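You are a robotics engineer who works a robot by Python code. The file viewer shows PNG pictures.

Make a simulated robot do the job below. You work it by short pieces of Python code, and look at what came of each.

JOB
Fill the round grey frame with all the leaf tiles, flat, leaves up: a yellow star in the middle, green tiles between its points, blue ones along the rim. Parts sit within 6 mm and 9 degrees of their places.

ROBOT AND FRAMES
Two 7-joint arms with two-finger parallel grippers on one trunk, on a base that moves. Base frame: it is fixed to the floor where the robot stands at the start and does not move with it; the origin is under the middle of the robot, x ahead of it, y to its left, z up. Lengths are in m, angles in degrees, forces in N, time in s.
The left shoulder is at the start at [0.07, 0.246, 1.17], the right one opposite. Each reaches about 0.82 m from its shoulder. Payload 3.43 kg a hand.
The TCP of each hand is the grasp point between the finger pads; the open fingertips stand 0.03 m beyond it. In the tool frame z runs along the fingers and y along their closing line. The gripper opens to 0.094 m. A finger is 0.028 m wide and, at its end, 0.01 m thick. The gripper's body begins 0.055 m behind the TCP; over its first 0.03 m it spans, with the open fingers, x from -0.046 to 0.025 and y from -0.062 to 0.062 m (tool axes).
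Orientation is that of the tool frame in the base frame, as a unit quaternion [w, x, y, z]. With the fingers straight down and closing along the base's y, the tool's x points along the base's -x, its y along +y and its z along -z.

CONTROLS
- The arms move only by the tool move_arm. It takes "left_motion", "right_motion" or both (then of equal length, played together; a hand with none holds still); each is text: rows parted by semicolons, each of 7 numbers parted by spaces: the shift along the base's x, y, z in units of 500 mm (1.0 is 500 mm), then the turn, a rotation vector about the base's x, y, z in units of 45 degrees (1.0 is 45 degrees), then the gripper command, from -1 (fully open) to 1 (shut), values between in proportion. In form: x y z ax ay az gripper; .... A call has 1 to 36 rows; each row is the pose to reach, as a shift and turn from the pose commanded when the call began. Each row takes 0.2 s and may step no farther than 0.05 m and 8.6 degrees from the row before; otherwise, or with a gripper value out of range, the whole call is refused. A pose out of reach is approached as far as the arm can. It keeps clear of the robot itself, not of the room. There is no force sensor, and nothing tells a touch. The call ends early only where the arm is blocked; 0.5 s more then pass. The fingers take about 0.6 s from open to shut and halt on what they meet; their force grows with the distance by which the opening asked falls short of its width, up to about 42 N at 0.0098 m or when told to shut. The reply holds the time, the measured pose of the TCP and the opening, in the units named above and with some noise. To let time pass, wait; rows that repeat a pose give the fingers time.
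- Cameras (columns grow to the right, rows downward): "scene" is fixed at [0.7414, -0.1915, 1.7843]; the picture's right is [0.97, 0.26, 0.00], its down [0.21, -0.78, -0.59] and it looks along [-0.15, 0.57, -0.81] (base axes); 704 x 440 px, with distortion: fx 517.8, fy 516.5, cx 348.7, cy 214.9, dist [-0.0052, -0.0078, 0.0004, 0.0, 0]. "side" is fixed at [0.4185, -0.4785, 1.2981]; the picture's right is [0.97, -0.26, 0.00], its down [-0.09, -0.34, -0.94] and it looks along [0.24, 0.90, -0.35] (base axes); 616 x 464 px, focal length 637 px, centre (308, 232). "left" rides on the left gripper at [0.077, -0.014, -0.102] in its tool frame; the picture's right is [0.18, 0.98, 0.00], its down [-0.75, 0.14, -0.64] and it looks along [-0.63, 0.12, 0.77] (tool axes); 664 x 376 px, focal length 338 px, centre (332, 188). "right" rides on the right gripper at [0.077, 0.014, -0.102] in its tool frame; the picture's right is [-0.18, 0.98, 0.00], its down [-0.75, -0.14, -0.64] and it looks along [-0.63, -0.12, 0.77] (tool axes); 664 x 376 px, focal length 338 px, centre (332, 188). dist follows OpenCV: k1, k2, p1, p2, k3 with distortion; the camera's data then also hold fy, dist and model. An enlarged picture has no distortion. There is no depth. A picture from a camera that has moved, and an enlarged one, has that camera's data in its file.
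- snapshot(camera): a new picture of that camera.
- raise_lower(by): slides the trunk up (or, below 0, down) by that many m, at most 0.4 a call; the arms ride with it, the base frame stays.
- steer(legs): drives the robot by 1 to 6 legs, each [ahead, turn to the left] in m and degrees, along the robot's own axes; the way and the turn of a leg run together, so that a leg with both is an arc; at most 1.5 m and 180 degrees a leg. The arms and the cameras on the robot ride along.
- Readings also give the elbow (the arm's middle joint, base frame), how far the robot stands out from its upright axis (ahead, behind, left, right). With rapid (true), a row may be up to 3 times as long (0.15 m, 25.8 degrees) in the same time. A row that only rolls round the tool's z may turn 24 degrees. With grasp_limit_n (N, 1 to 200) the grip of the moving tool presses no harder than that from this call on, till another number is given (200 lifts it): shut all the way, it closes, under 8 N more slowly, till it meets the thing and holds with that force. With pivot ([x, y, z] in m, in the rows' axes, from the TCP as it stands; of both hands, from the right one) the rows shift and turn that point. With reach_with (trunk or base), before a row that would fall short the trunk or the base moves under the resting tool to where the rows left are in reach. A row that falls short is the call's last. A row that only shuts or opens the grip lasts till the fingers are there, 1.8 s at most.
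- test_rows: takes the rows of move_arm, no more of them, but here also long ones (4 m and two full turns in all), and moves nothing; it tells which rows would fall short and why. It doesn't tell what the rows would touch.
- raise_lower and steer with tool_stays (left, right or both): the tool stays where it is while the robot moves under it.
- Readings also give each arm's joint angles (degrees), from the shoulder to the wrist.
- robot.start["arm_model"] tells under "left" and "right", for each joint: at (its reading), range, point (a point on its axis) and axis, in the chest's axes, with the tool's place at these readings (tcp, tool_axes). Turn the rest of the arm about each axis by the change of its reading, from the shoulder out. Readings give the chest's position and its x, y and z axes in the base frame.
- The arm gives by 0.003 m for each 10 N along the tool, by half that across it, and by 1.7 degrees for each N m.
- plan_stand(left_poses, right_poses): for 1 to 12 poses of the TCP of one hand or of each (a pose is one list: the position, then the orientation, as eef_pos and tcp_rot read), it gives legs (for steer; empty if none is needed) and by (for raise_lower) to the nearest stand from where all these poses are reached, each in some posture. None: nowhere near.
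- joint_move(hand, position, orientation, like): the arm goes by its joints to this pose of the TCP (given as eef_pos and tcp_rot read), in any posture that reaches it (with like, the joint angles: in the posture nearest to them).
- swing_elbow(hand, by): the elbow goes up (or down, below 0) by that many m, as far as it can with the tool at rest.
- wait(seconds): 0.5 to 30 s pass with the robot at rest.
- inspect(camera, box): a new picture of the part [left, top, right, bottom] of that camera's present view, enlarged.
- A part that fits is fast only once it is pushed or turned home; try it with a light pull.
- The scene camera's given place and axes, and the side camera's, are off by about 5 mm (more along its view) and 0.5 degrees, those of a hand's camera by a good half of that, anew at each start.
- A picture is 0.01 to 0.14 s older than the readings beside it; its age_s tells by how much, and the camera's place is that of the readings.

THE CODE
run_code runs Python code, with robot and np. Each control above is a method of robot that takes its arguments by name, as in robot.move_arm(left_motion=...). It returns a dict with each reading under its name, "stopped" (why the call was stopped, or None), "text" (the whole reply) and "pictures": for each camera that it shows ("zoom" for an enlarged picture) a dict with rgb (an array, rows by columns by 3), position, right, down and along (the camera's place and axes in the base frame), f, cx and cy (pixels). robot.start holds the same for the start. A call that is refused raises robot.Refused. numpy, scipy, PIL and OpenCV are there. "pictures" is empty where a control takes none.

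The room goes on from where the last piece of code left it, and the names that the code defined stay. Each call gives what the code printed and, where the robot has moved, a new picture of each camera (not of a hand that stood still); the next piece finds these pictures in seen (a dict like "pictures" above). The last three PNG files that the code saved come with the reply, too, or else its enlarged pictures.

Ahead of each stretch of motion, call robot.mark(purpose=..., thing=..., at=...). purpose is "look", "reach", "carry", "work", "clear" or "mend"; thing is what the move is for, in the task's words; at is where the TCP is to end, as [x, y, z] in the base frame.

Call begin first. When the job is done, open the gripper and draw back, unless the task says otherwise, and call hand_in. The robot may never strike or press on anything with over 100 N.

Request:
begin()

```text
The code runs in /workdir/runs/start0.
time_s: 0.0
left_eef_pos: [0.3602, 0.4628, 1.1799]
left_tcp_rot: [0.001, 0.0, 1.0, 0.001]
left_grip_width: 0.0942
left_joint angles: [169.6, -9.4, -45.6, 108.6, 39.2, -84.5, -25.1]
left_elbow: [0.1415, 0.22, 1.4523]
right_eef_pos: [0.3558, 0.0449, 1.1233]
right_tcp_rot: [0.0, 0.0, 1.0, 0.001]
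right_grip_width: 0.0938
right_joint angles: [119.7, 14.3, 87.4, 103.9, 85.4, 106.5, -125.3]
right_elbow: [0.3213, -0.2879, 1.3102]
trunk travel left (down, up): [-0.75, 0.09]
robot x, y, heading: [-0.0001, 0.0028, -0.1]
stands out: [0.416, 0.272, 0.525, 0.339]
chest position: [-0.0006, -0.0004, 1.1704]
chest axes: [[1.0, 0.0, -0.0001], [0.0, 1.0, -0.0001], [0.0001, 0.0001, 1.0]]
at 0 s; pictures: scene, right, left, side
```

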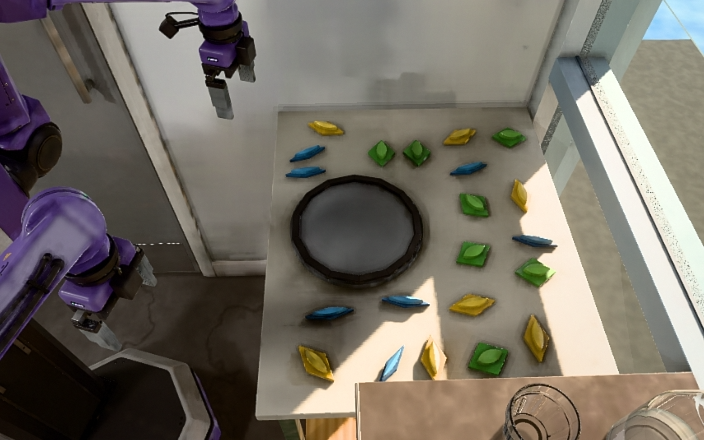

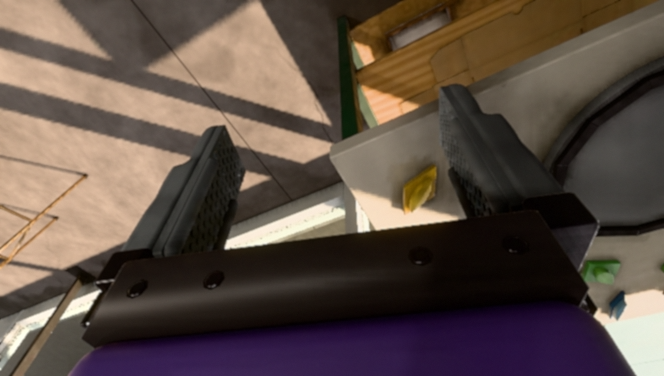

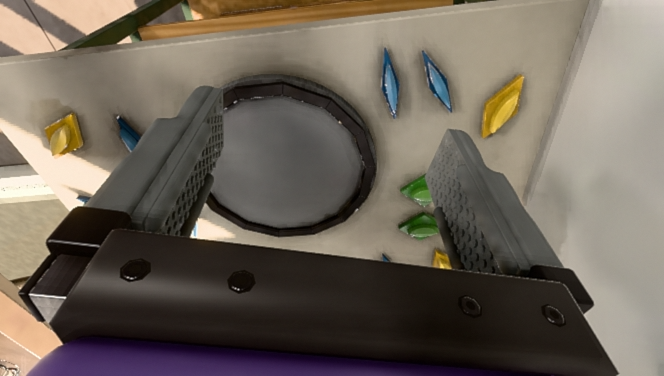

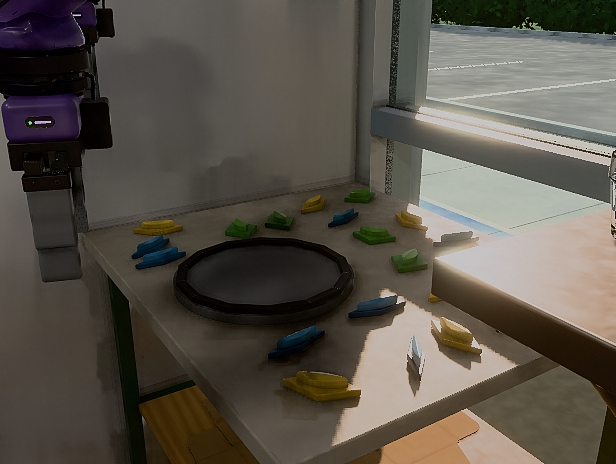

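```python
import numpy as np, cv2
from PIL import Image
print(robot.start.keys())
for k,v in robot.start.items():
    if k not in('pictures','text'): print(k,v)
for k,p in robot.start['pictures'].items():
    print(k,{a:b for a,b in p.items() if a!='rgb'})
r=robot.inspect(camera='scene',box=[270,100,440,206])
r=robot.inspect(camera='scene',box=[280,165,440,300])
r=robot.inspect(camera='side',box=[160,220,370,340])
```

```text
dict_keys(['stopped', 'text', 'time_s', 'left_eef_pos', 'left_tcp_rot', 'left_grip_width', 'left_joint angles', 'left_elbow', 'right_eef_pos', 'right_tcp_rot', 'right_grip_width', 'right_joint angles', 'right_elbow', 'trunk travel left (down, up)', 'robot x, y, heading', 'stands out', 'chest position', 'chest axes', 'pictures', 'arm_model'])
stopped None
time_s 0.0
left_eef_pos [0.3602, 0.4628, 1.1799]
left_tcp_rot [0.001, 0.0, 1.0, 0.001]
left_grip_width 0.0942
left_joint angles [169.6, -9.4, -45.6, 108.6, 39.2, -84.5, -25.1]
left_elbow [0.1415, 0.22, 1.4523]
right_eef_pos [0.3558, 0.0449, 1.1233]
right_tcp_rot [0.0, 0.0, 1.0, 0.001]
right_grip_width 0.0938
right_joint angles [119.7, 14.3, 87.4, 103.9, 85.4, 106.5, -125.3]
right_elbow [0.3213, -0.2879, 1.3102]
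trunk travel left (down, up) [-0.75, 0.09]
robot x, y, heading [-0.0001, 0.0028, -0.1]
stands out [0.416, 0.272, 0.525, 0.339]
chest position [-0.0006, -0.0004, 1.1704]
chest axes [[1.0, 0.0, -0.0001], [0.0, 1.0, -0.0001], [0.0001, 0.0001, 1.0]]
arm_model {'left': {'at': [169.6, -9.4, -45.61, 108.61, 39.21, -84.49, -25.12], 'range': [[-66.0, 170.0], [-23.0, 147.0], [-147.0, 147.0], [2.0, 144.0], [-164.0, 164.0], [-164.0, 164.0], [-172.0, 172.0]], 'point': [[0.0699, 0.1769, 0.0001], [0.0699, 0.2461, 0.0001], [0.0853, 0.2319, 0.0844], [0.1424, 0.2197, 0.2807], [0.22, 0.2989, 0.2736], [0.3599, 0.4627, 0.2007], [0.36, 0.4628, 0.1457]], 'axis': [[0.0, -1.0, -0.0001], [-0.9836, 0.0, 0.1804], [-0.178, 0.1635, -0.9704], [-0.6822, 0.6901, 0.2414], [-0.6152, -0.7203, 0.3204], [0.3663, -0.7849, 0.4997], [-0.0015, -0.0012, 1.0]], 'slides': [False, False, False, False, False, False, False], 'tcp': [0.3602, 0.4629, 0.0107], 'tool_axes': [[-1.0, 0.0007, -0.0015], [0.0007, 1.0, 0.0012], [0.0015, 0.0012, -1.0]]}, 'right': {'at': [119.73, 14.25, 87.37, 103.93, 85.36, 106.52, -125.35], 'range': [[-66.0, 170.0], [-23.0, 147.0], [-147.0, 147.0], [2.0, 144.0], [-164.0, 164.0], [-164.0, 164.0], [-172.0, 172.0]], 'point': [[0.0699, -0.1772, 0.0001], [0.0699, -0.2464, 0.0], [0.143, -0.2678, 0.0418], [0.3206, -0.289, 0.1417], [0.3493, -0.1822, 0.1523], [0.3554, 0.045, 0.1441], [0.3553, 0.045, 0.0891]], 'axis': [[0.0, -1.0, -0.0001], [0.496, 0.0001, -0.8683], [0.8416, -0.2462, 0.4807], [-0.4857, 0.0444, 0.873], [0.0267, 0.999, -0.0359], [-0.7068, 0.5016, -0.4988], [-0.0011, 0.001, -1.0]], 'slides': [False, False, False, False, False, False, False], 'tcp': [0.3552, 0.0452, -0.0459], 'tool_axes': [[-1.0, 0.0002, 0.0011], [0.0002, 1.0, 0.001], [-0.0011, 0.001, -1.0]]}}
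scene {'position': array([ 0.7414, -0.1915,  1.7843]), 'right': array([0.9659, 0.259 , 0.    ]), 'down': array([ 0.2087, -0.7782, -0.5924]), 'along': array([-0.1534,  0.5722, -0.8057]), 'f': 517.8, 'cx': 348.7, 'cy': 214.9, 'fy': 516.5, 'dist': array([-0.0052, -0.0078,  0.0004,  0.    ,  0.    ]), 'model': 'radial', 'age_s': 0.049}
right {'position': array([0.278 , 0.06  , 1.2262]), 'right': array([ 1.84e-01,  9.83e-01, -8.00e-04]), 'down': array([ 0.7534, -0.1405,  0.6423]), 'along': array([ 0.6313, -0.1188, -0.7665]), 'f': 337.7, 'cx': 332.0, 'cy': 188.0, 'age_s': 0.019}
left {'position': array([0.2833, 0.4488, 1.2833]), 'right': array([-0.1843,  0.9828,  0.0012]), 'down': array([0.7529, 0.1405, 0.643 ]), 'along': array([ 0.6318,  0.1193, -0.7659]), 'f': 337.7, 'cx': 332.0, 'cy': 188.0, 'age_s': 0.03}
side {'position': array([ 0.4185, -0.4785,  1.2981]), 'right': array([ 0.9652, -0.2614,  0.    ]), 'down': array([-0.0924, -0.3413, -0.9354]), 'along': array([ 0.2445,  0.9029, -0.3536]), 'f': 637.4, 'cx': 308.0, 'cy': 232.0, 'age_s': 0.056}
at 0 s; pictures: 002_zoom.png, 003_zoom.png, 004_zoom.png
```

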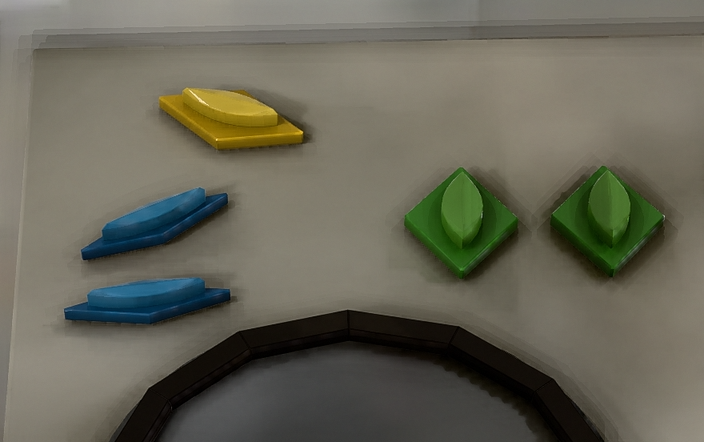

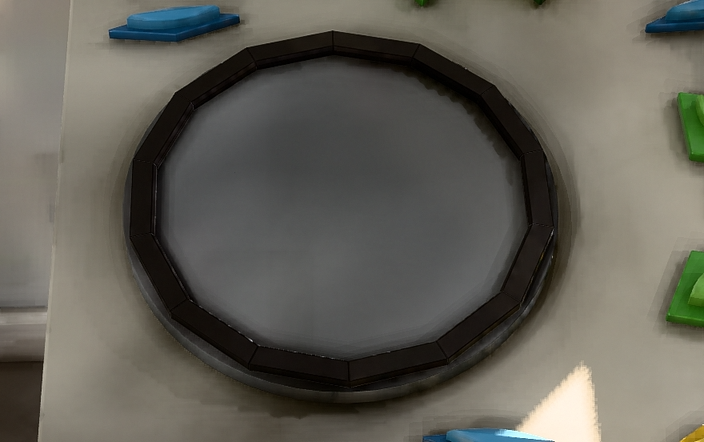

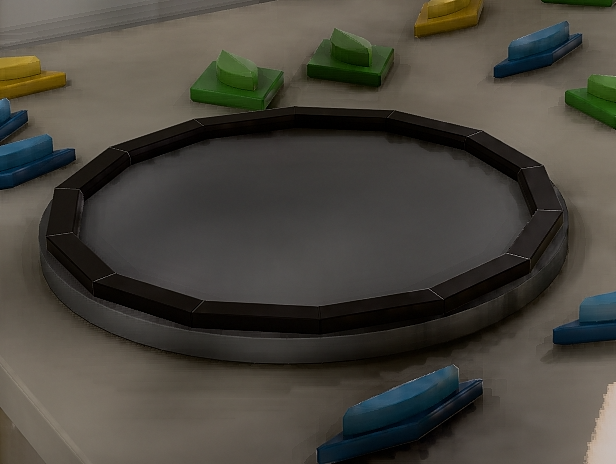

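```python
import pickle,os
print(os.getcwd())
Z={}
def zoom(cam,box):
    r=robot.inspect(camera=cam,box=box)
    return r['pictures']['zoom']
p=zoom('scene',[430,115,570,225]);print({a:b for a,b in p.items() if a!='rgb'},p['rgb'].shape)
p=zoom('scene',[430,215,580,325]);print({a:b for a,b in p.items() if a!='rgb'},p['rgb'].shape)
p=zoom('scene',[280,280,560,400]);print({a:b for a,b in p.items() if a!='rgb'},p['rgb'].shape)
```

```text
/workdir/runs/start0
{'position': array([ 0.7414, -0.1915,  1.7843]), 'right': array([0.9659, 0.259 , 0.    ]), 'down': array([ 0.2087, -0.7782, -0.5924]), 'along': array([-0.1534,  0.5722, -0.8057]), 'f': 2068.5, 'cx': -253.3, 'cy': 400.9, 'age_s': 0.049} (442, 704, 3)
{'position': array([ 0.7414, -0.1915,  1.7843]), 'right': array([0.9659, 0.259 , 0.    ]), 'down': array([ 0.2087, -0.7782, -0.5924]), 'along': array([-0.1534,  0.5722, -0.8057]), 'f': 2071.6, 'cx': -274.2, 'cy': -0.4, 'age_s': 0.049} (442, 704, 3)
{'position': array([ 0.7414, -0.1915,  1.7843]), 'right': array([0.9659, 0.259 , 0.    ]), 'down': array([ 0.2087, -0.7782, -0.5924]), 'along': array([-0.1534,  0.5722, -0.8057]), 'f': 1299.8, 'cx': 172.5, 'cy': -94.5, 'age_s': 0.049} (442, 704, 3)
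at 0 s; pictures: 005_zoom.png, 006_zoom.png, 007_zoom.png
```

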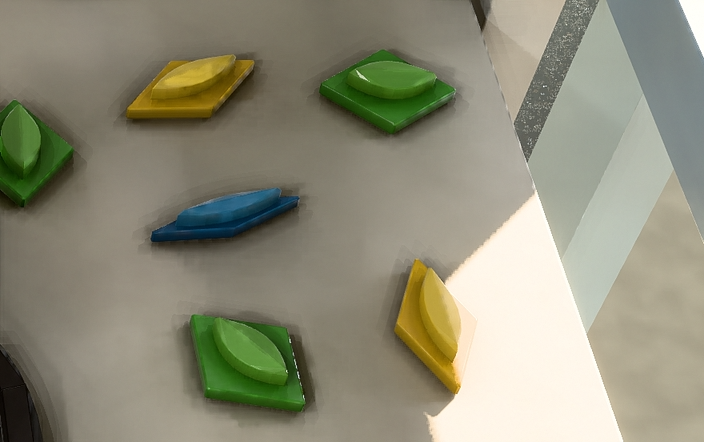

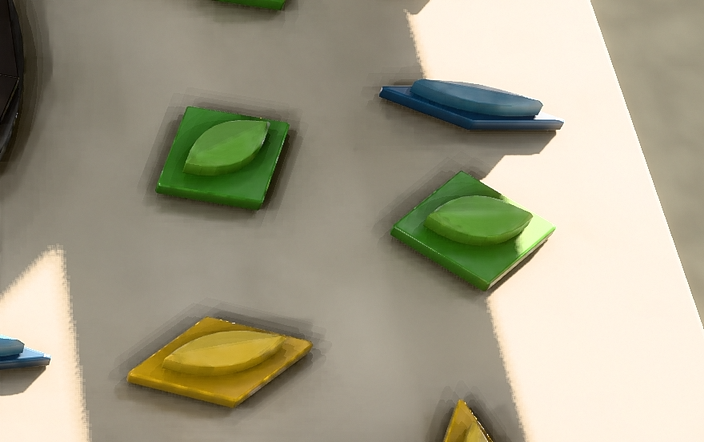

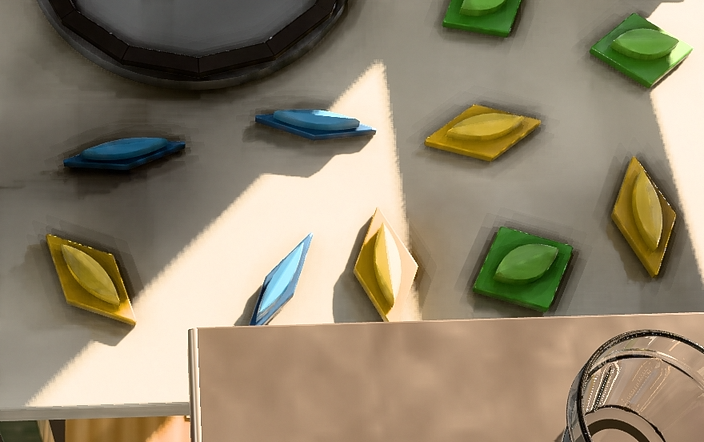

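```python
p=zoom('side',[265,315,375,410]);print({a:b for a,b in p.items() if a!='rgb'},p['rgb'].shape)
p=zoom('side',[340,285,490,390]);print({a:b for a,b in p.items() if a!='rgb'},p['rgb'].shape)
p=zoom('side',[290,180,490,290]);print({a:b for a,b in p.items() if a!='rgb'},p['rgb'].shape)
```

```text
{'position': array([ 0.4185, -0.4785,  1.2981]), 'right': array([ 0.9652, -0.2614,  0.    ]), 'down': array([-0.0924, -0.3413, -0.9354]), 'along': array([ 0.2445,  0.9029, -0.3536]), 'f': 3113.3, 'cx': 249.4, 'cy': -405.4, 'age_s': 0.056} (464, 616, 3)
{'position': array([ 0.4185, -0.4785,  1.2981]), 'right': array([ 0.9652, -0.2614,  0.    ]), 'down': array([-0.0924, -0.3413, -0.9354]), 'along': array([ 0.2445,  0.9029, -0.3536]), 'f': 2617.6, 'cx': -131.4, 'cy': -201.3, 'age_s': 0.056} (464, 616, 3)
{'position': array([ 0.4185, -0.4785,  1.2981]), 'right': array([ 0.9652, -0.2614,  0.    ]), 'down': array([-0.0924, -0.3413, -0.9354]), 'along': array([ 0.2445,  0.9029, -0.3536]), 'f': 1963.2, 'cx': 55.4, 'cy': 222.8, 'age_s': 0.056} (464, 616, 3)
at 0 s; pictures: 008_zoom.png, 009_zoom.png, 010_zoom.png
```

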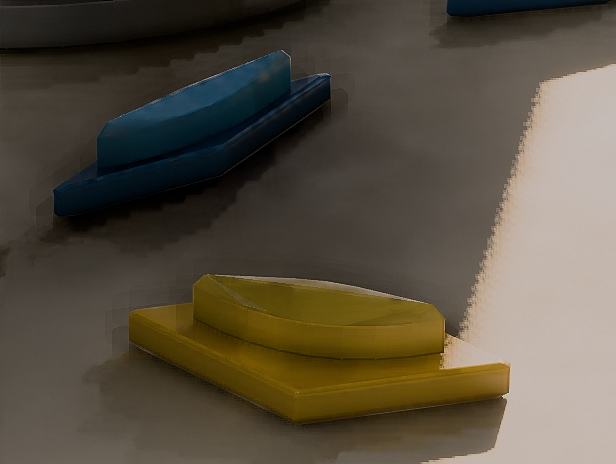

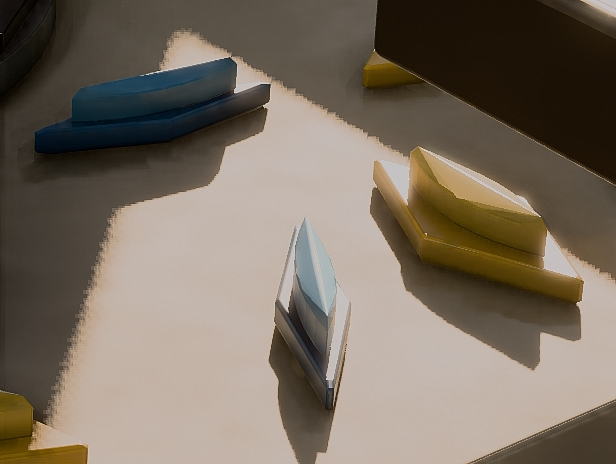

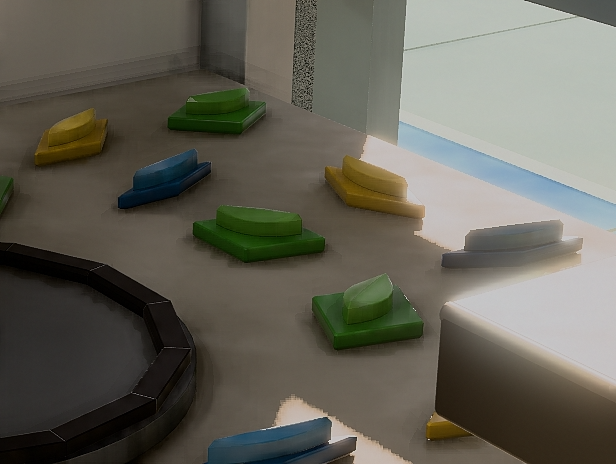

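```python
def cam(p):
    R=np.array([p['right'],p['down'],p['along']],float)
    U,S,Vt=np.linalg.svd(R);R=U@Vt
    return dict(R=R,t=np.array(p['position'],float),f=p['f'],fy=p.get('fy',p['f']),cx=p['cx'],cy=p['cy'])
def ray(c,u,v):
    d=c['R'].T@np.array([(u-c['cx'])/c['f'],(v-c['cy'])/c['fy'],1]);return d/np.linalg.norm(d)
def proj(c,X):
    Y=(np.atleast_2d(X)-c['t'])@c['R'].T
    return np.c_[c['cx']+c['f']*Y[:,0]/Y[:,2],c['cy']+c['fy']*Y[:,1]/Y[:,2]]
def onz(c,u,v,z):
    d=ray(c,u,v);return c['t']+d*(z-c['t'][2])/d[2]
def tri(obs):
    A=np.zeros((3,3));b=np.zeros(3)
    for c,u,v in obs:
        d=ray(c,u,v);M=np.eye(3)-np.outer(d,d);A+=M;b+=M@c['t']
    X=np.linalg.solve(A,b)
    return X,[np.linalg.norm(np.cross(X-c['t'],ray(c,u,v))) for c,u,v in obs]
np.set_printoptions(precision=4,suppress=True,linewidth=150)
pF1=zoom('scene',[280,165,440,300]);pF2=zoom('side',[160,220,370,340])
pF3=zoom('left',[190,60,400,250])
c1,c2=cam(pF1),cam(pF2)
o1=[(333,31),(419,44),(495,85),(545,150),(554,227),(520,306),(447,360),(349,381),(250,365),(171,312),(131,238),(134,160),(176,93),(247,47)]
for u,v in o1:
    for z in [0.9]:
        X=onz(c1,u,v,z);print(X,proj(c2,X))
```

```text
[0.5557 0.5489 0.9   ] [[203.1365 106.5286]]
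[0.6156 0.5529 0.9   ] [[301.6326  94.8161]]
[0.673  0.5309 0.9   ] [[403.5907  98.506 ]]
[0.7154 0.4858 0.9   ] [[493.5992 118.5276]]
[0.7319 0.4273 0.9   ] [[552.7645 153.1041]]
[0.7222 0.3643 0.9   ] [[573.5961 199.7736]]
[0.6871 0.3158 0.9   ] [[538.7142 245.9742]]
[0.634  0.2868 0.9   ] [[451.0048 284.1163]]
[0.5743 0.282  0.9   ] [[329.4545 303.8268]]
[0.5174 0.3049 0.9   ] [[199.6721 296.6697]]
[0.4764 0.3501 0.9   ] [[101.2659 265.5842]]
[0.4586 0.4085 0.9   ] [[ 54.6093 220.7694]]
[0.468  0.4688 0.9   ] [[ 63.3981 173.7446]]
[0.5025 0.5198 0.9   ] [[117.6898 133.2698]]
at 0 s; pictures: 011_zoom.png, 012_zoom.png, 013_zoom.png
```

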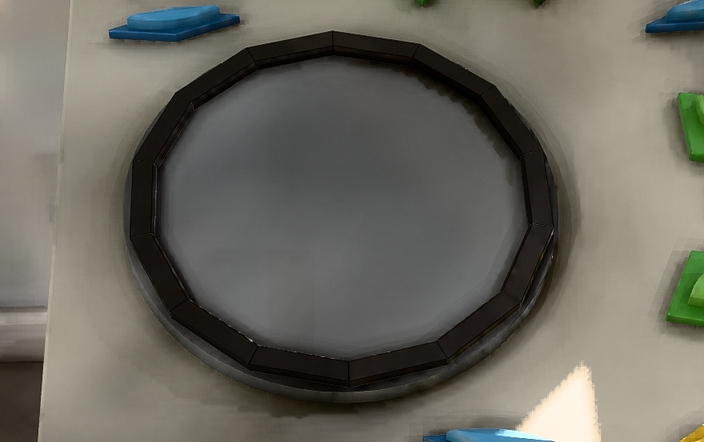

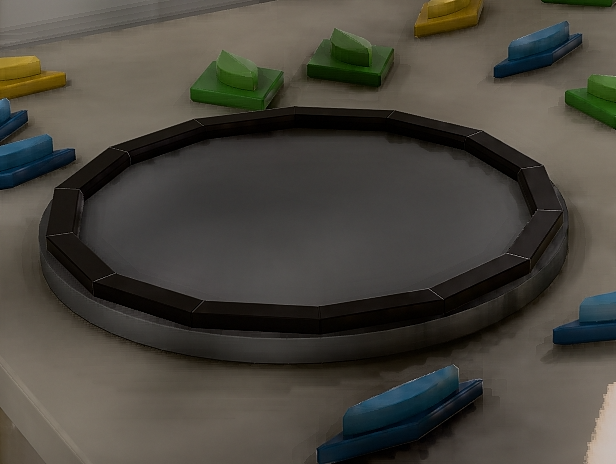

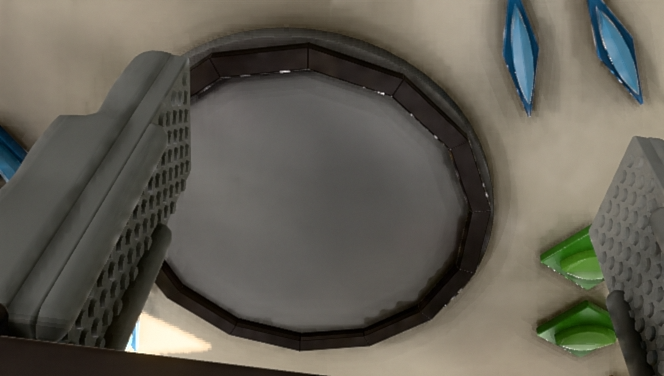

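```python
o2=[(197,119),(296,107),(393,110),(482,131),(544,166),(562,210),(530,260),(444,299),(320,319),(193,312),(93,281),(47,237),(55,189),(110,148)]
Xs=[]
for a,b in zip(o1,o2):
    X,e=tri([(c1,*a),(c2,*b)]);Xs.append(X);print(X,np.array(e))
Xs=np.array(Xs);print(Xs.mean(0),np.linalg.norm(Xs[:,:2]-Xs[:,:2].mean(0),axis=1))
def bright(img,g=0.55):
    return (255*(img/255.)**g).astype(np.uint8)
def save(name,img): Image.fromarray(img).save(name)
pa=zoom('side',[168,232,271,310]);pb=zoom('side',[258,232,361,310]);pc=zoom('side',[168,255,271,333]);pd=zoom('side',[258,255,361,333])
save('a.png',bright(np.vstack([np.hstack([pa['rgb'],pb['rgb']]),np.hstack([pc['rgb'],pd['rgb']])])))
```

```text
[0.5532 0.5586 0.8886] [0.0002 0.0002]
[0.6139 0.5624 0.8887] [0.0001 0.0001]
[0.6706 0.5416 0.8882] [0.0016 0.0016]
[0.7134 0.4965 0.8875] [0.0018 0.0018]
[0.7309 0.4361 0.8884] [0.001 0.001]
[0.7203 0.3714 0.8905] [0.0019 0.0019]
[0.6858 0.3226 0.889 ] [0.0008 0.0008]
[0.6325 0.2928 0.8893] [0.0003 0.0003]
[0.5715 0.2883 0.889 ] [0.0007 0.0007]
[0.5146 0.3109 0.8894] [0. 0.]
[0.4726 0.3572 0.8886] [0.0003 0.0003]
[0.4546 0.417  0.8875] [0.0001 0.0001]
[0.4637 0.4785 0.8873] [0.0003 0.0003]
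[0.4988 0.5304 0.887 ] [0.0003 0.0003]
[0.5926 0.426  0.8885] [0.1383 0.1381 0.1395 0.1399 0.1387 0.1389 0.1392 0.1391 0.1394 0.139  0.1383 0.1383 0.1392 0.1403]
at 0 s; pictures: a.png
```

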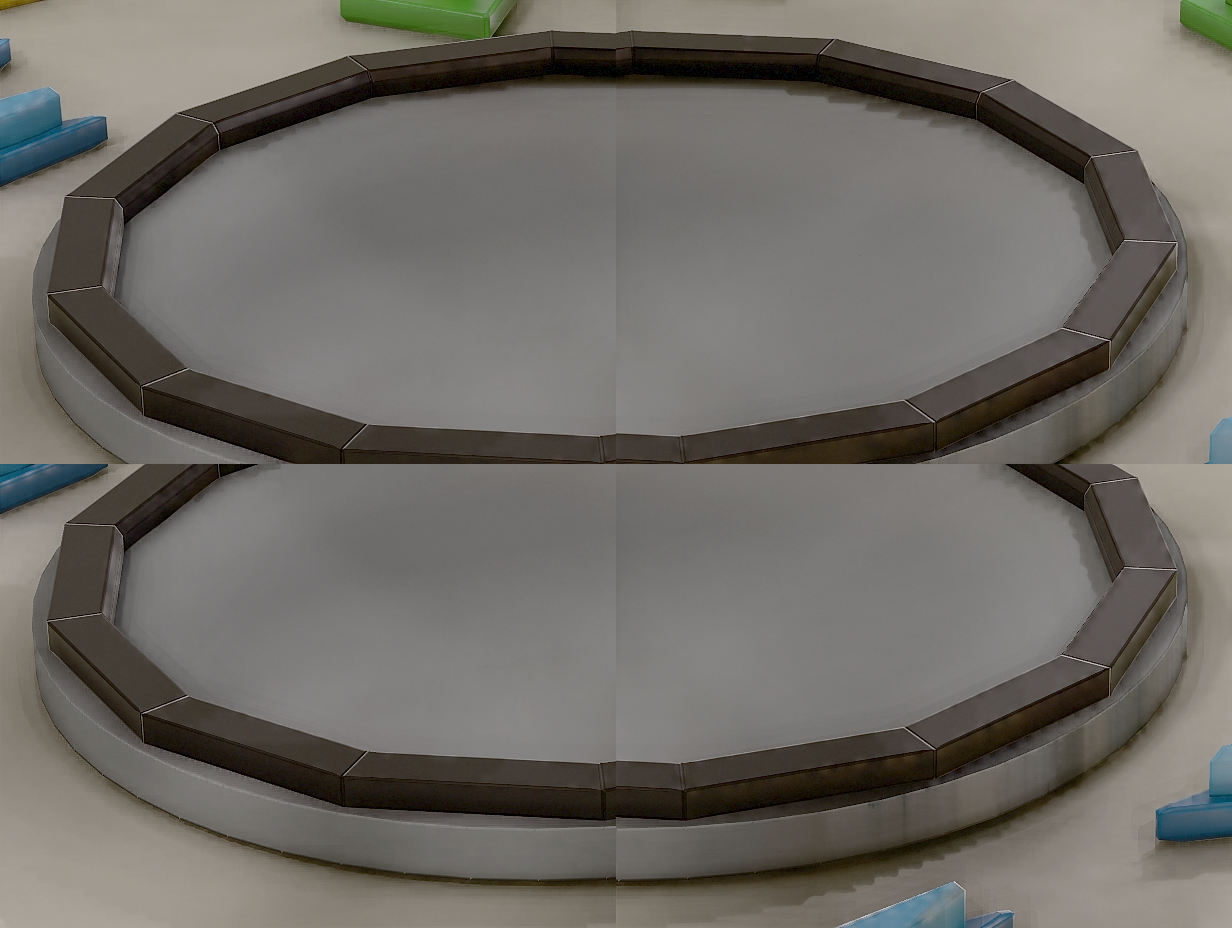

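```python
from scipy.optimize import least_squares
from scipy.spatial.transform import Rotation as Rot
ca,cb,cc,cd=[cam(p) for p in (pa,pb,pc,pd)]
def comp(u,v):
    c=[ca,cb,cc,cd][(u>=616)+2*(v>=464)];return c,u%616,v%464
outer={0:(350,57),1:(552,31),2:(835,39),3:(1014,80),4:(1138,151),5:(1176,242),6:(1109,340),7:(936,421),8:(684,789),9:(343,776),10:(142,386),11:(48,293),12:(66,196),13:(178,114)}
inner={0:(368,68),13:(212,122),12:(115,198),11:(102,287),10:(188,369),9:(366,424),7:(906,400),6:(1063,328),5:(1125,240),4:(1092,156),3:(985,90),2:(822,53)}
ibot={0:(372,97),13:(219,149),3:(977,118),2:(818,81),1:(553,73)}
obot={6:(1109,369),7:(936,450),8:(684,819),9:(343,806),10:(143,415),11:(49,321)}
def fv(x,k,R,z): a=x[2]-k*2*np.pi/14;return np.array([x[0]+R*np.cos(a),x[1]+R*np.sin(a),z])
def res(x):
    r=[]
    for D,R,z in((outer,x[3],x[6]),(inner,x[4],x[6]),(ibot,x[5],x[7]),(obot,x[3],x[7])):
        for k,uv in D.items():
            c,u,v=comp(*uv);r+=list(proj(c,fv(x,k,R,z))[0]-[u,v])
    for k,uv in enumerate(o1): r+=list((proj(c1,fv(x,k,x[3],x[6]))[0]-uv)*.5)
    return r
s=least_squares(res,[.593,.426,1.85,.139,.125,.123,.888,.88]);print(s.x,np.degrees(s.x[2]),np.std(s.fun))
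FR=s.x.copy()
cs=cam(robot.start['pictures']['scene']);csd=cam(robot.start['pictures']['side'])
print('table corner',tri([(cs,278,111),(csd,80,234)]))
for uv in [(278,111),(527,107),(256,417),(356,415),(615,373)]: print(uv,onz(cs,*uv,0.868))
print('counter corner',tri([(cs,357,384),(csd,434,258)]))
for uv in [(357,384),(700,372),(357,439)]: print(uv,onz(cs,*uv,1.05))
T0={'y':[(326,128),(460,136),(520,195),(472,304),(536,338),(433,357),(316,362)],'g':[(381,152),(416,152),(509,137),(474,204),(473,253),(535,271),(489,358)],'b':[(307,153),(305,172),(468,168),(534,241),(405,301),(329,313),(392,363)]}
for k,L in T0.items():
    for uv in L: print(k,uv,onz(cs,*uv,0.878))
```

```text
[0.592  0.426  1.8685 0.1383 0.125  0.1233 0.889  0.8812] 107.0578406923281 1.0689279100774616
table corner (array([0.2967, 0.7457, 0.858 ]), [np.float64(0.002883842261381438), np.float64(0.0028838422613814457)])
(278, 111) [0.3046 0.7339 0.868 ]
(527, 107) [0.9236 0.9156 0.868 ]
(256, 417) [0.5253 0.004  0.868 ]
(356, 415) [0.6892 0.0513 0.868 ]
(615, 373) [1.1195 0.2422 0.868 ]
counter corner (array([0.6894, 0.0446, 1.0528]), [np.float64(0.0012356750604236011), np.float64(0.00123567506042379)])
(357, 384) [0.6903 0.0447 1.05  ]
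(700, 372) [1.1625 0.1893 1.05  ]
(357, 439) [ 0.7087 -0.0266  1.05  ]
y (326, 128) [0.445  0.6965 0.878 ]
y (460, 136) [0.7697 0.7548 0.878 ]
y (520, 195) [0.9244 0.6048 0.878 ]
y (472, 304) [0.8538 0.3072 0.878 ]
y (536, 338) [0.9766 0.2683 0.878 ]
y (433, 357) [0.7987 0.183  0.878 ]
y (316, 362) [0.5973 0.1193 0.878 ]
g (381, 152) [0.5949 0.6525 0.878 ]
g (416, 152) [0.6756 0.6741 0.878 ]
g (509, 137) [0.8858 0.7824 0.878 ]
g (474, 204) [0.8281 0.5527 0.878 ]
g (473, 253) [0.8415 0.4241 0.878 ]
g (535, 271) [0.9672 0.4136 0.878 ]
g (489, 358) [0.8966 0.2073 0.878 ]
b (307, 153) [0.4253 0.6036 0.878 ]
b (305, 172) [0.4392 0.5452 0.878 ]
b (468, 168) [0.8019 0.6553 0.878 ]
b (534, 241) [0.9613 0.487  0.878 ]
b (405, 301) [0.7278 0.2801 0.878 ]
b (329, 313) [0.5928 0.2177 0.878 ]
b (392, 363) [0.7295 0.1529 0.878 ]
at 0 s; pictures: none, as the robot has not moved
```

```python
def Rtool(yaw):  # yaw 0: closing along base y, camera behind (-x)
    return Rot.from_euler('z',yaw,degrees=True)*Rot.from_quat([0,1,0,0])
def q(R): x,y,z,w=R.as_quat();return [float(w),float(x),float(y),float(z)]
def pose(p,yaw): return [float(a) for a in p]+q(Rtool(yaw))
for nm,P in [('frame',[[.592,.426,.92]]),('farleft',[[.886,.782,.91],[.592,.426,.92]]),('farright',[[.977,.268,.91],[.592,.426,.92]]),('all',[[.886,.782,.91],[.977,.268,.91],[.592,.426,.92],[.445,.697,.91]])]:
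    try:
        r=robot.plan_stand(left_poses=[pose(p,17) for p in P]);print(nm,'L',{k:v for k,v in r.items() if k!='pictures'} if r else r)
    except Exception as e: print(nm,e)
    try:
        r=robot.plan_stand(right_poses=[pose(p,17) for p in P]);print(nm,'R',{k:v for k,v in r.items() if k!='pictures'} if r else r)
    except Exception as e: print(nm,e)
p1=zoom('scene',[0,200,384,440]);save('a.png',bright(p1['rgb']))
p2=zoom('side',[0,200,400,464]);save('b.png',bright(p2['rgb']))
p3=zoom('scene',[0,0,384,240]);save('c.png',bright(p3['rgb']))
```

```text
frame L {'stopped': None, 'text': 'legs: [[0.075, 0.0]]\nby: 0.0', 'legs': [[0.075, 0.0]], 'by': 0.0}
frame R {'stopped': None, 'text': 'legs: [[0.0, 68.2], [0.4039, 0.0], [0.0, -68.2]]\nby: 0.0', 'legs': [[0.0, 68.2], [0.4039, 0.0], [0.0, -68.2]], 'by': 0.0}
farleft L {'stopped': None, 'text': 'legs: None\nby: None', 'legs': None, 'by': None}
farleft R {'stopped': None, 'text': 'legs: None\nby: None', 'legs': None, 'by': None}
farright L {'stopped': None, 'text': 'legs: [[0.0, -29.7], [0.6047, 0.0], [0.0, 29.7]]\nby: 0.0', 'legs': [[0.0, -29.7], [0.6047, 0.0], [0.0, 29.7]], 'by': 0.0}
farright R {'stopped': None, 'text': 'legs: [[0.0, 33.7], [0.2704, 0.0], [0.0, 26.3]]\nby: 0.0', 'legs': [[0.0, 33.7], [0.2704, 0.0], [0.0, 26.3]], 'by': 0.0}
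all L {'stopped': None, 'text': 'legs: None\nby: None', 'legs': None, 'by': None}
all R {'stopped': None, 'text': 'legs: None\nby: None', 'legs': None, 'by': None}
at 0 s; pictures: scene, side, a.png, b.png, c.png
```

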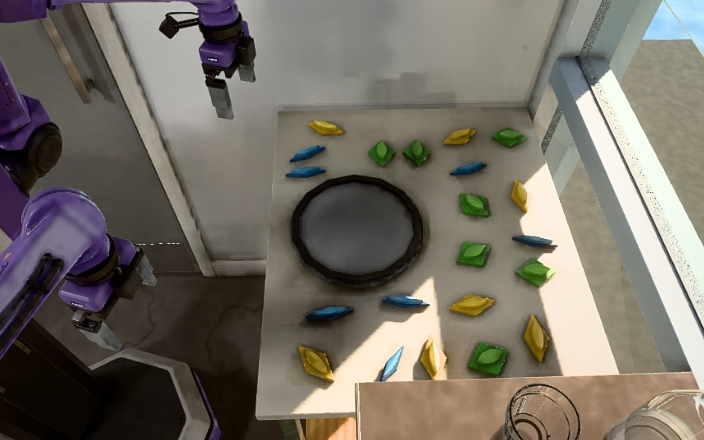

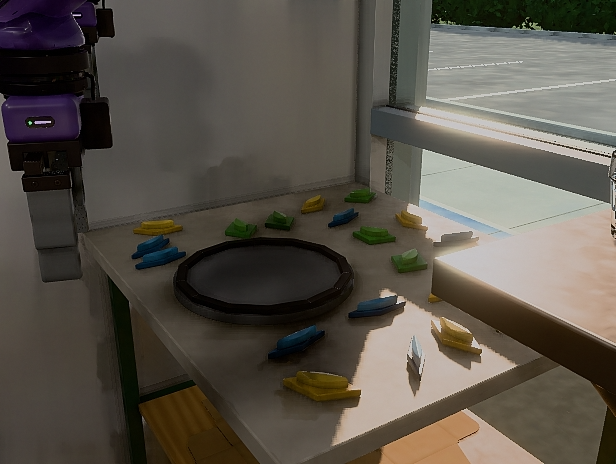

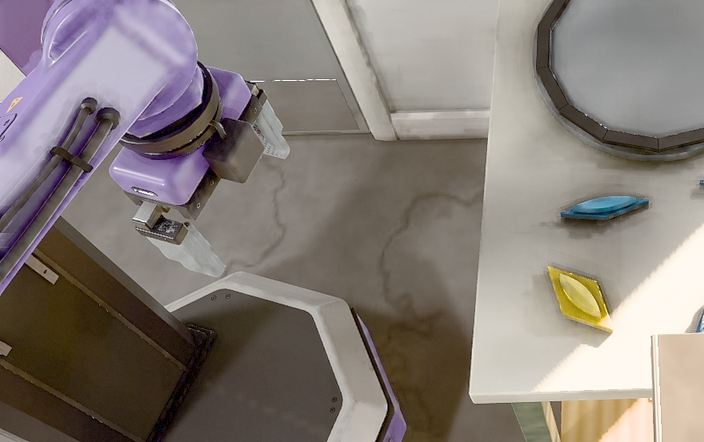

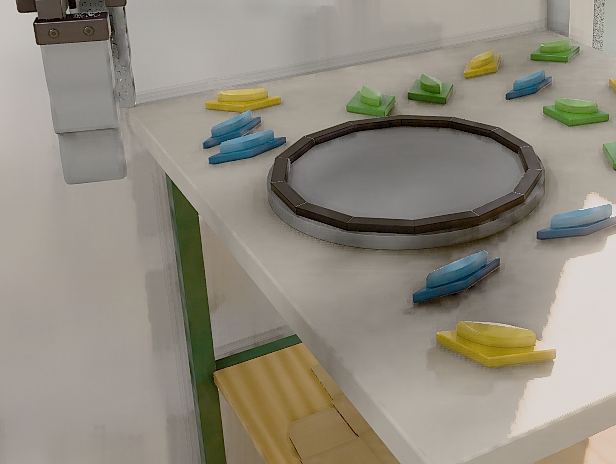

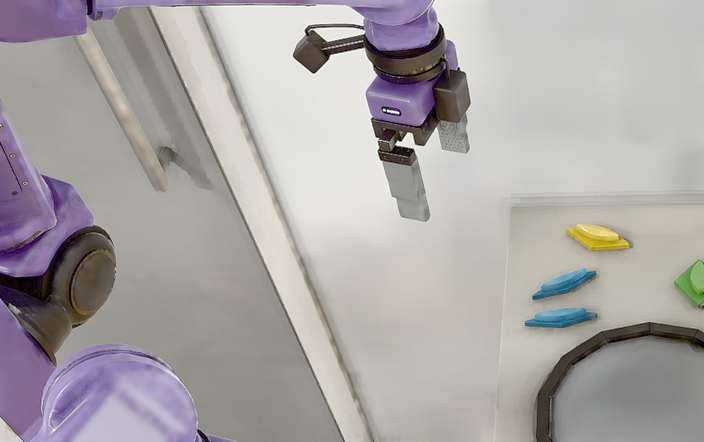

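```python
cz=cam(p1)
for z in (0.2,0.25,0.3,0.35):
    print(z,[onz(cz,*uv,z)[:2].round(3) for uv in [(238,272),(345,300),(388,402),(406,428),(357,316),(168,304)]])
th=np.radians(16.6);ex=np.array([np.cos(th),np.sin(th),0]);ey=np.array([-np.sin(th),np.cos(th),0]);O=np.array([0.3046,0.7339,0])
def TP(X): X=np.array(X,float);return np.array([(X-O)@ex,(X-O)@ey,X[2]])
print('wall bottom',[TP(onz(cz,*uv,0)) for uv in [(395,140),(488,138),(375,140),(290,134)]])
cL=cam(robot.start['pictures']['left']);cR=cam(robot.start['pictures']['right'])
pL=zoom('left',[0,0,664,376]);save('a.png',cv2.resize(bright(pL['rgb']),None,fx=1.6,fy=1.6))
pR=zoom('right',[300,0,664,206]);save('b.png',bright(pR['rgb']))
c2b=cam(p2)
# shelf corner in side view on the plane y'=-0.05
for yy in(-0.03,-0.06,-0.1):
    d=ray(c2b,213,373);s_=(yy-(c2b['t']-O)@ey)/(d@ey);print('shelf',TP(c2b['t']+s_*d))
AM=robot.start['arm_model']
def fk(hand,qd,full=False):
    m=AM[hand];R=np.eye(3);t=np.zeros(3);pts=[];axs=[]
    for i in range(7):
        a=np.array(m['axis'][i]);a=a/np.linalg.norm(a);p=np.array(m['point'][i])
        pts.append(R@p+t);axs.append(R@a)
        Ri=Rot.from_rotvec(a*np.radians(qd[i]-m['at'][i])).as_matrix()
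        t=t+R@(p-Ri@p);R=R@Ri
    P=R@np.array(m['tcp'])+t;Rt=R@np.array(m['tool_axes']).T
    return (P,Rt,np.array(pts),np.array(axs)) if full else (P,Rt)
P,Rt,pts,axs=fk('left',AM['left']['at'],True)
print(np.linalg.norm(pts[3]-pts[1]),np.linalg.norm(pts[5]-pts[3]),np.linalg.norm(P-pts[5]),[np.degrees(np.arccos(axs[i]@axs[i+1])) for i in range(6)])
for e in (2,10,20,30,40):
    qq=list(AM['left']['at']);qq[3]=e;P,Rt,pts,axs=fk('left',qq,True);print(e,np.linalg.norm(pts[5]-pts[1]))
```

```text
0.2 [array([-0.102,  0.239]), array([0.101, 0.241]), array([0.242, 0.105]), array([0.286, 0.075]), array([0.133, 0.221]), array([-0.189,  0.156])]
0.25 [array([-0.075,  0.225]), array([0.121, 0.228]), array([0.258, 0.095]), array([0.3  , 0.067]), array([0.152, 0.208]), array([-0.159,  0.145])]
0.3 [array([-0.048,  0.212]), array([0.142, 0.214]), array([0.273, 0.086]), array([0.315, 0.058]), array([0.172, 0.195]), array([-0.13 ,  0.134])]
0.35 [array([-0.022,  0.198]), array([0.162, 0.2  ]), array([0.289, 0.077]), array([0.329, 0.05 ]), array([0.191, 0.182]), array([-0.101,  0.123])]
wall bottom [array([-0.3451,  0.0138,  0.    ]), array([-0.1448,  0.0131,  0.    ]), array([-0.3883,  0.0149,  0.    ]), array([-0.5745,  0.035 ,  0.    ])]
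shelf [ 0.0565 -0.03    0.4699]
shelf [ 0.049  -0.06    0.4912]
shelf [ 0.0389 -0.1     0.5197]
0.29101472471337253 0.3357904852731834 0.19000034210495517 [np.float64(90.00103360907686), np.float64(89.99881747750564), np.float64(89.9995192887011), np.float64(90.00258019911732), np.float64(59.990484026992036), np.float64(59.99301576259152)]
2 0.6249214175063581
10 0.6267855777128515
20 0.6248438946186046
30 0.6181713929744261
40 0.6068196646665693
at 0 s; pictures: a.png, b.png
```

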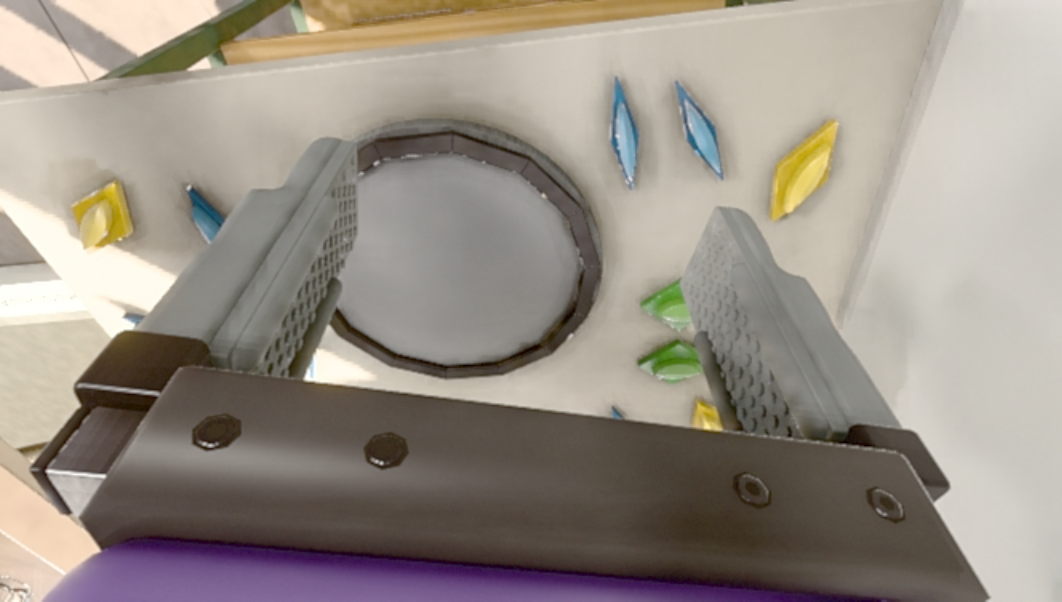

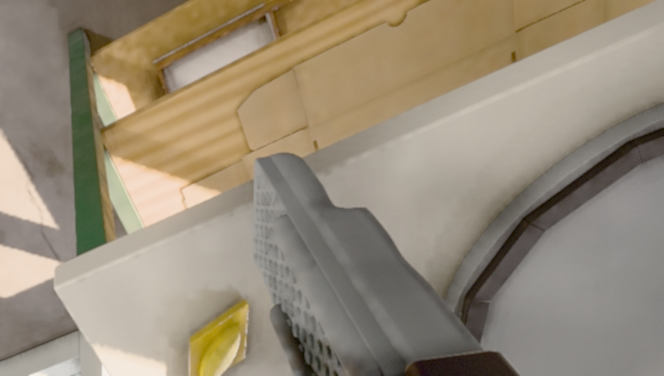

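```python
from scipy.ndimage import map_coordinates, gaussian_filter
HALF={'y':180/7,'g':180/7*1.5,'b':180/14}   # half of the acute angle
GEO={'y':dict(s=.053,la=.031,lb=.010),'g':dict(s=.053,la=.026,lb=.0115),'b':dict(s=.053,la=.033,lb=.006)}
H=.008;HL=.009
def rh(k,s=None):
    s=s or GEO[k]['s'];a=np.radians(HALF[k]);A,B=s*np.cos(a),s*np.sin(a)
    return np.array([[A,0],[0,B],[-A,0],[0,-B]])
def lens(k,n=8,la=None,lb=None):
    la=la or GEO[k]['la'];lb=lb or GEO[k]['lb'];R=(la*la+lb*lb)/(2*lb);t=np.linspace(-1,1,n+1)*np.arcsin(la/R)
    up=np.c_[-R*np.sin(t),R*np.cos(t)-(R-lb)]
    return np.vstack([up[:-1],-up[:-1]])
def Tm(x,y,z,yaw,rx=0,ry=0):
    T=np.eye(4);T[:3,:3]=(Rot.from_euler('z',yaw,degrees=True)*Rot.from_rotvec(np.radians([rx,ry,0]))).as_matrix();T[:3,3]=x,y,z;return T
def ap(T,P): return np.atleast_2d(P)@T[:3,:3].T+T[:3,3]
def z3(P,z): return np.c_[P,np.full(len(P),z)]
def leafhull(k,c,T):
    L=lens(k);P=np.vstack([z3(L,H),z3(L,H+HL),[[GEO[k]['la']*.9,0,H+HL+.003],[-GEO[k]['la']*.9,0,H+HL+.003]]])
    return cv2.convexHull(proj(c,ap(T,P)).astype(np.float32))
def draw(img,c,k,T,col=(255,0,0),leaf=True,sc=1):
    def pl(P): cv2.polylines(img,[np.round(((proj(c,ap(T,P)))*sc-.5)*16).astype(np.int32)],True,col,1,cv2.LINE_AA,4)
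    pl(z3(rh(k),H));pl(z3(rh(k),0))
    if leaf: pl(z3(lens(k),H+HL))
def chroma(rgb,k):
    f=(rgb.astype(np.float32)+8);s=f.sum(2);r,g,b=f[...,0]/s,f[...,1]/s,f[...,2]/s
    return {'y':(r+g)/2-b,'g':g-(r+b)/2,'b':b-r}[k]
def silmask(k,c,T,shape,ss=1):
    m=np.zeros(shape[:2],np.uint8);P=np.vstack([z3(rh(k),0),z3(rh(k),H)])
    cv2.fillConvexPoly(m,np.round((cv2.convexHull(proj(c,ap(T,P)).astype(np.float32))-.5)*16).astype(np.int32),1,8,4)
    cv2.fillConvexPoly(m,np.round((leafhull(k,c,T)-.5)*16).astype(np.int32),1,8,4)
    return m
ZT=0.8695
names=[k+str(i+1) for k in 'ygb' for i in range(7)]
SZ={}
for n in names:
    u,v=T0[n[0]][int(n[1])-1];v=min(v,403)
    SZ[n]=zoom('scene',[u-58,v-36,u+59,v+37])
TIL={}
outs=[]
for n in names:
    k=n[0];p=SZ[n];c=cam(p);ch=gaussian_filter(chroma(p['rgb'],k),1.5)
    thr={'y':.17,'g':.12,'b':.06}[k]
    m=(ch>thr).astype(np.uint8);nl,lab,st,cen=cv2.connectedComponentsWithStats(m)
    X=onz(cs,*T0[k][int(n[1])-1],.878);uv=proj(c,X)[0]
    j=1+np.argmin([np.linalg.norm(cen[i]-uv)+(1e3 if st[i,4]<500 else 0) for i in range(1,nl)])
    m=(lab==j);best=None
    for yaw in range(0,180,6):
        s_=silmask(k,c,Tm(X[0],X[1],ZT,yaw),m.shape)>0;iou=(s_&m).sum()/(s_|m).sum()
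        if best is None or iou>best[0]: best=(iou,yaw)
    from scipy.optimize import minimize
    def cost(x):
        s_=silmask(k,c,Tm(X[0]+x[0]*1e-3,X[1]+x[1]*1e-3,ZT,x[2]),m.shape)>0;return -(s_&m).sum()/(s_|m).sum()
    x0=np.array([0,0,best[1]],float);o=minimize(cost,x0,method='Nelder-Mead',options=dict(initial_simplex=[x0,x0+[2,0,0],x0+[0,2,0],x0+[0,0,3]],xatol=.05))
    TIL[n]=np.array([X[0]+o.x[0]*1e-3,X[1]+o.x[1]*1e-3,o.x[2]]);print(n,TIL[n],round(-o.fun,2),TP([*TIL[n][:2],0])[:2],round((o.x[2]-16.6+90)%180-90,1))
    im=bright(p['rgb'],.75).copy();draw(im,c,k,Tm(*TIL[n][:2],ZT,TIL[n][2]));u,v=uv.astype(int);im=np.pad(im,((200,200),(200,200),(0,0)));outs.append(im[v+40:v+360,u+30:u+370])
save('a.png',np.vstack([np.hstack(outs[i*4:i*4+4]) for i in range(3)]))
save('b.png',np.vstack([np.hstack(outs[12+i*3:12+i*3+3]) for i in range(3)]))
```

```text
y1 [  0.4441   0.6984 175.5168] 0.97 [ 0.1235 -0.0739] -21.1
y2 [ 0.7701  0.7545 41.7318] 0.93 [ 0.452  -0.1132] 25.1
y3 [  0.9268   0.6065 107.0977] 0.77 [ 0.5599 -0.2999] -89.5
y4 [ 0.855   0.3071 25.1304] 0.97 [ 0.4055 -0.5663] 8.5
y5 [  0.9784   0.2685 103.0886] 0.91 [ 0.5128 -0.6385] 86.5
y6 [  0.7955   0.185  105.5679] 0.55 [ 0.3136 -0.6663] 89.0
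y7 [  0.5969   0.1184 150.2211] 0.9 [ 0.1043 -0.6733] -46.4
g1 [  0.5963   0.6525 103.3021] 0.99 [ 0.2563 -0.1613] 86.7
g2 [  0.6771   0.6757 104.0821] 0.98 [ 0.3403 -0.1622] 87.5
g3 [ 0.8865  0.7851 11.609 ] 0.98 [ 0.5722 -0.1172] -5.0
g4 [  0.8288   0.5526 145.7262] 0.98 [ 0.4505 -0.3235] -50.9
g5 [ 0.8423  0.4238 41.7919] 0.98 [ 0.4267 -0.4508] 25.2
g6 [ 0.9682  0.4135 14.1862] 0.89 [ 0.5444 -0.4966] -2.4
g7 [ 0.8966  0.2068 36.4706] 0.98 [ 0.4167 -0.6743] 19.9
b1 [ 0.4261  0.6045 43.9786] 0.94 [ 0.0795 -0.1587] 27.4
b2 [ 0.4395  0.5462 23.9007] 0.94 [ 0.0757 -0.2184] 7.3
b3 [ 0.8032  0.6556 32.5584] 0.93 [ 0.4555 -0.2174] 16.0
b4 [0.9629 0.4885 2.1701] 0.85 [ 0.5607 -0.4232] -14.4
b5 [0.7275 0.2804 8.2103] 0.89 [ 0.2757 -0.5554] -8.4
b6 [ 0.5928  0.2184 24.9971] 0.9 [ 0.1289 -0.5764] 8.4
b7 [ 0.7299  0.1521 71.6957] 0.79 [ 0.2414 -0.679 ] 55.1
at 0 s; pictures: a.png, b.png
```

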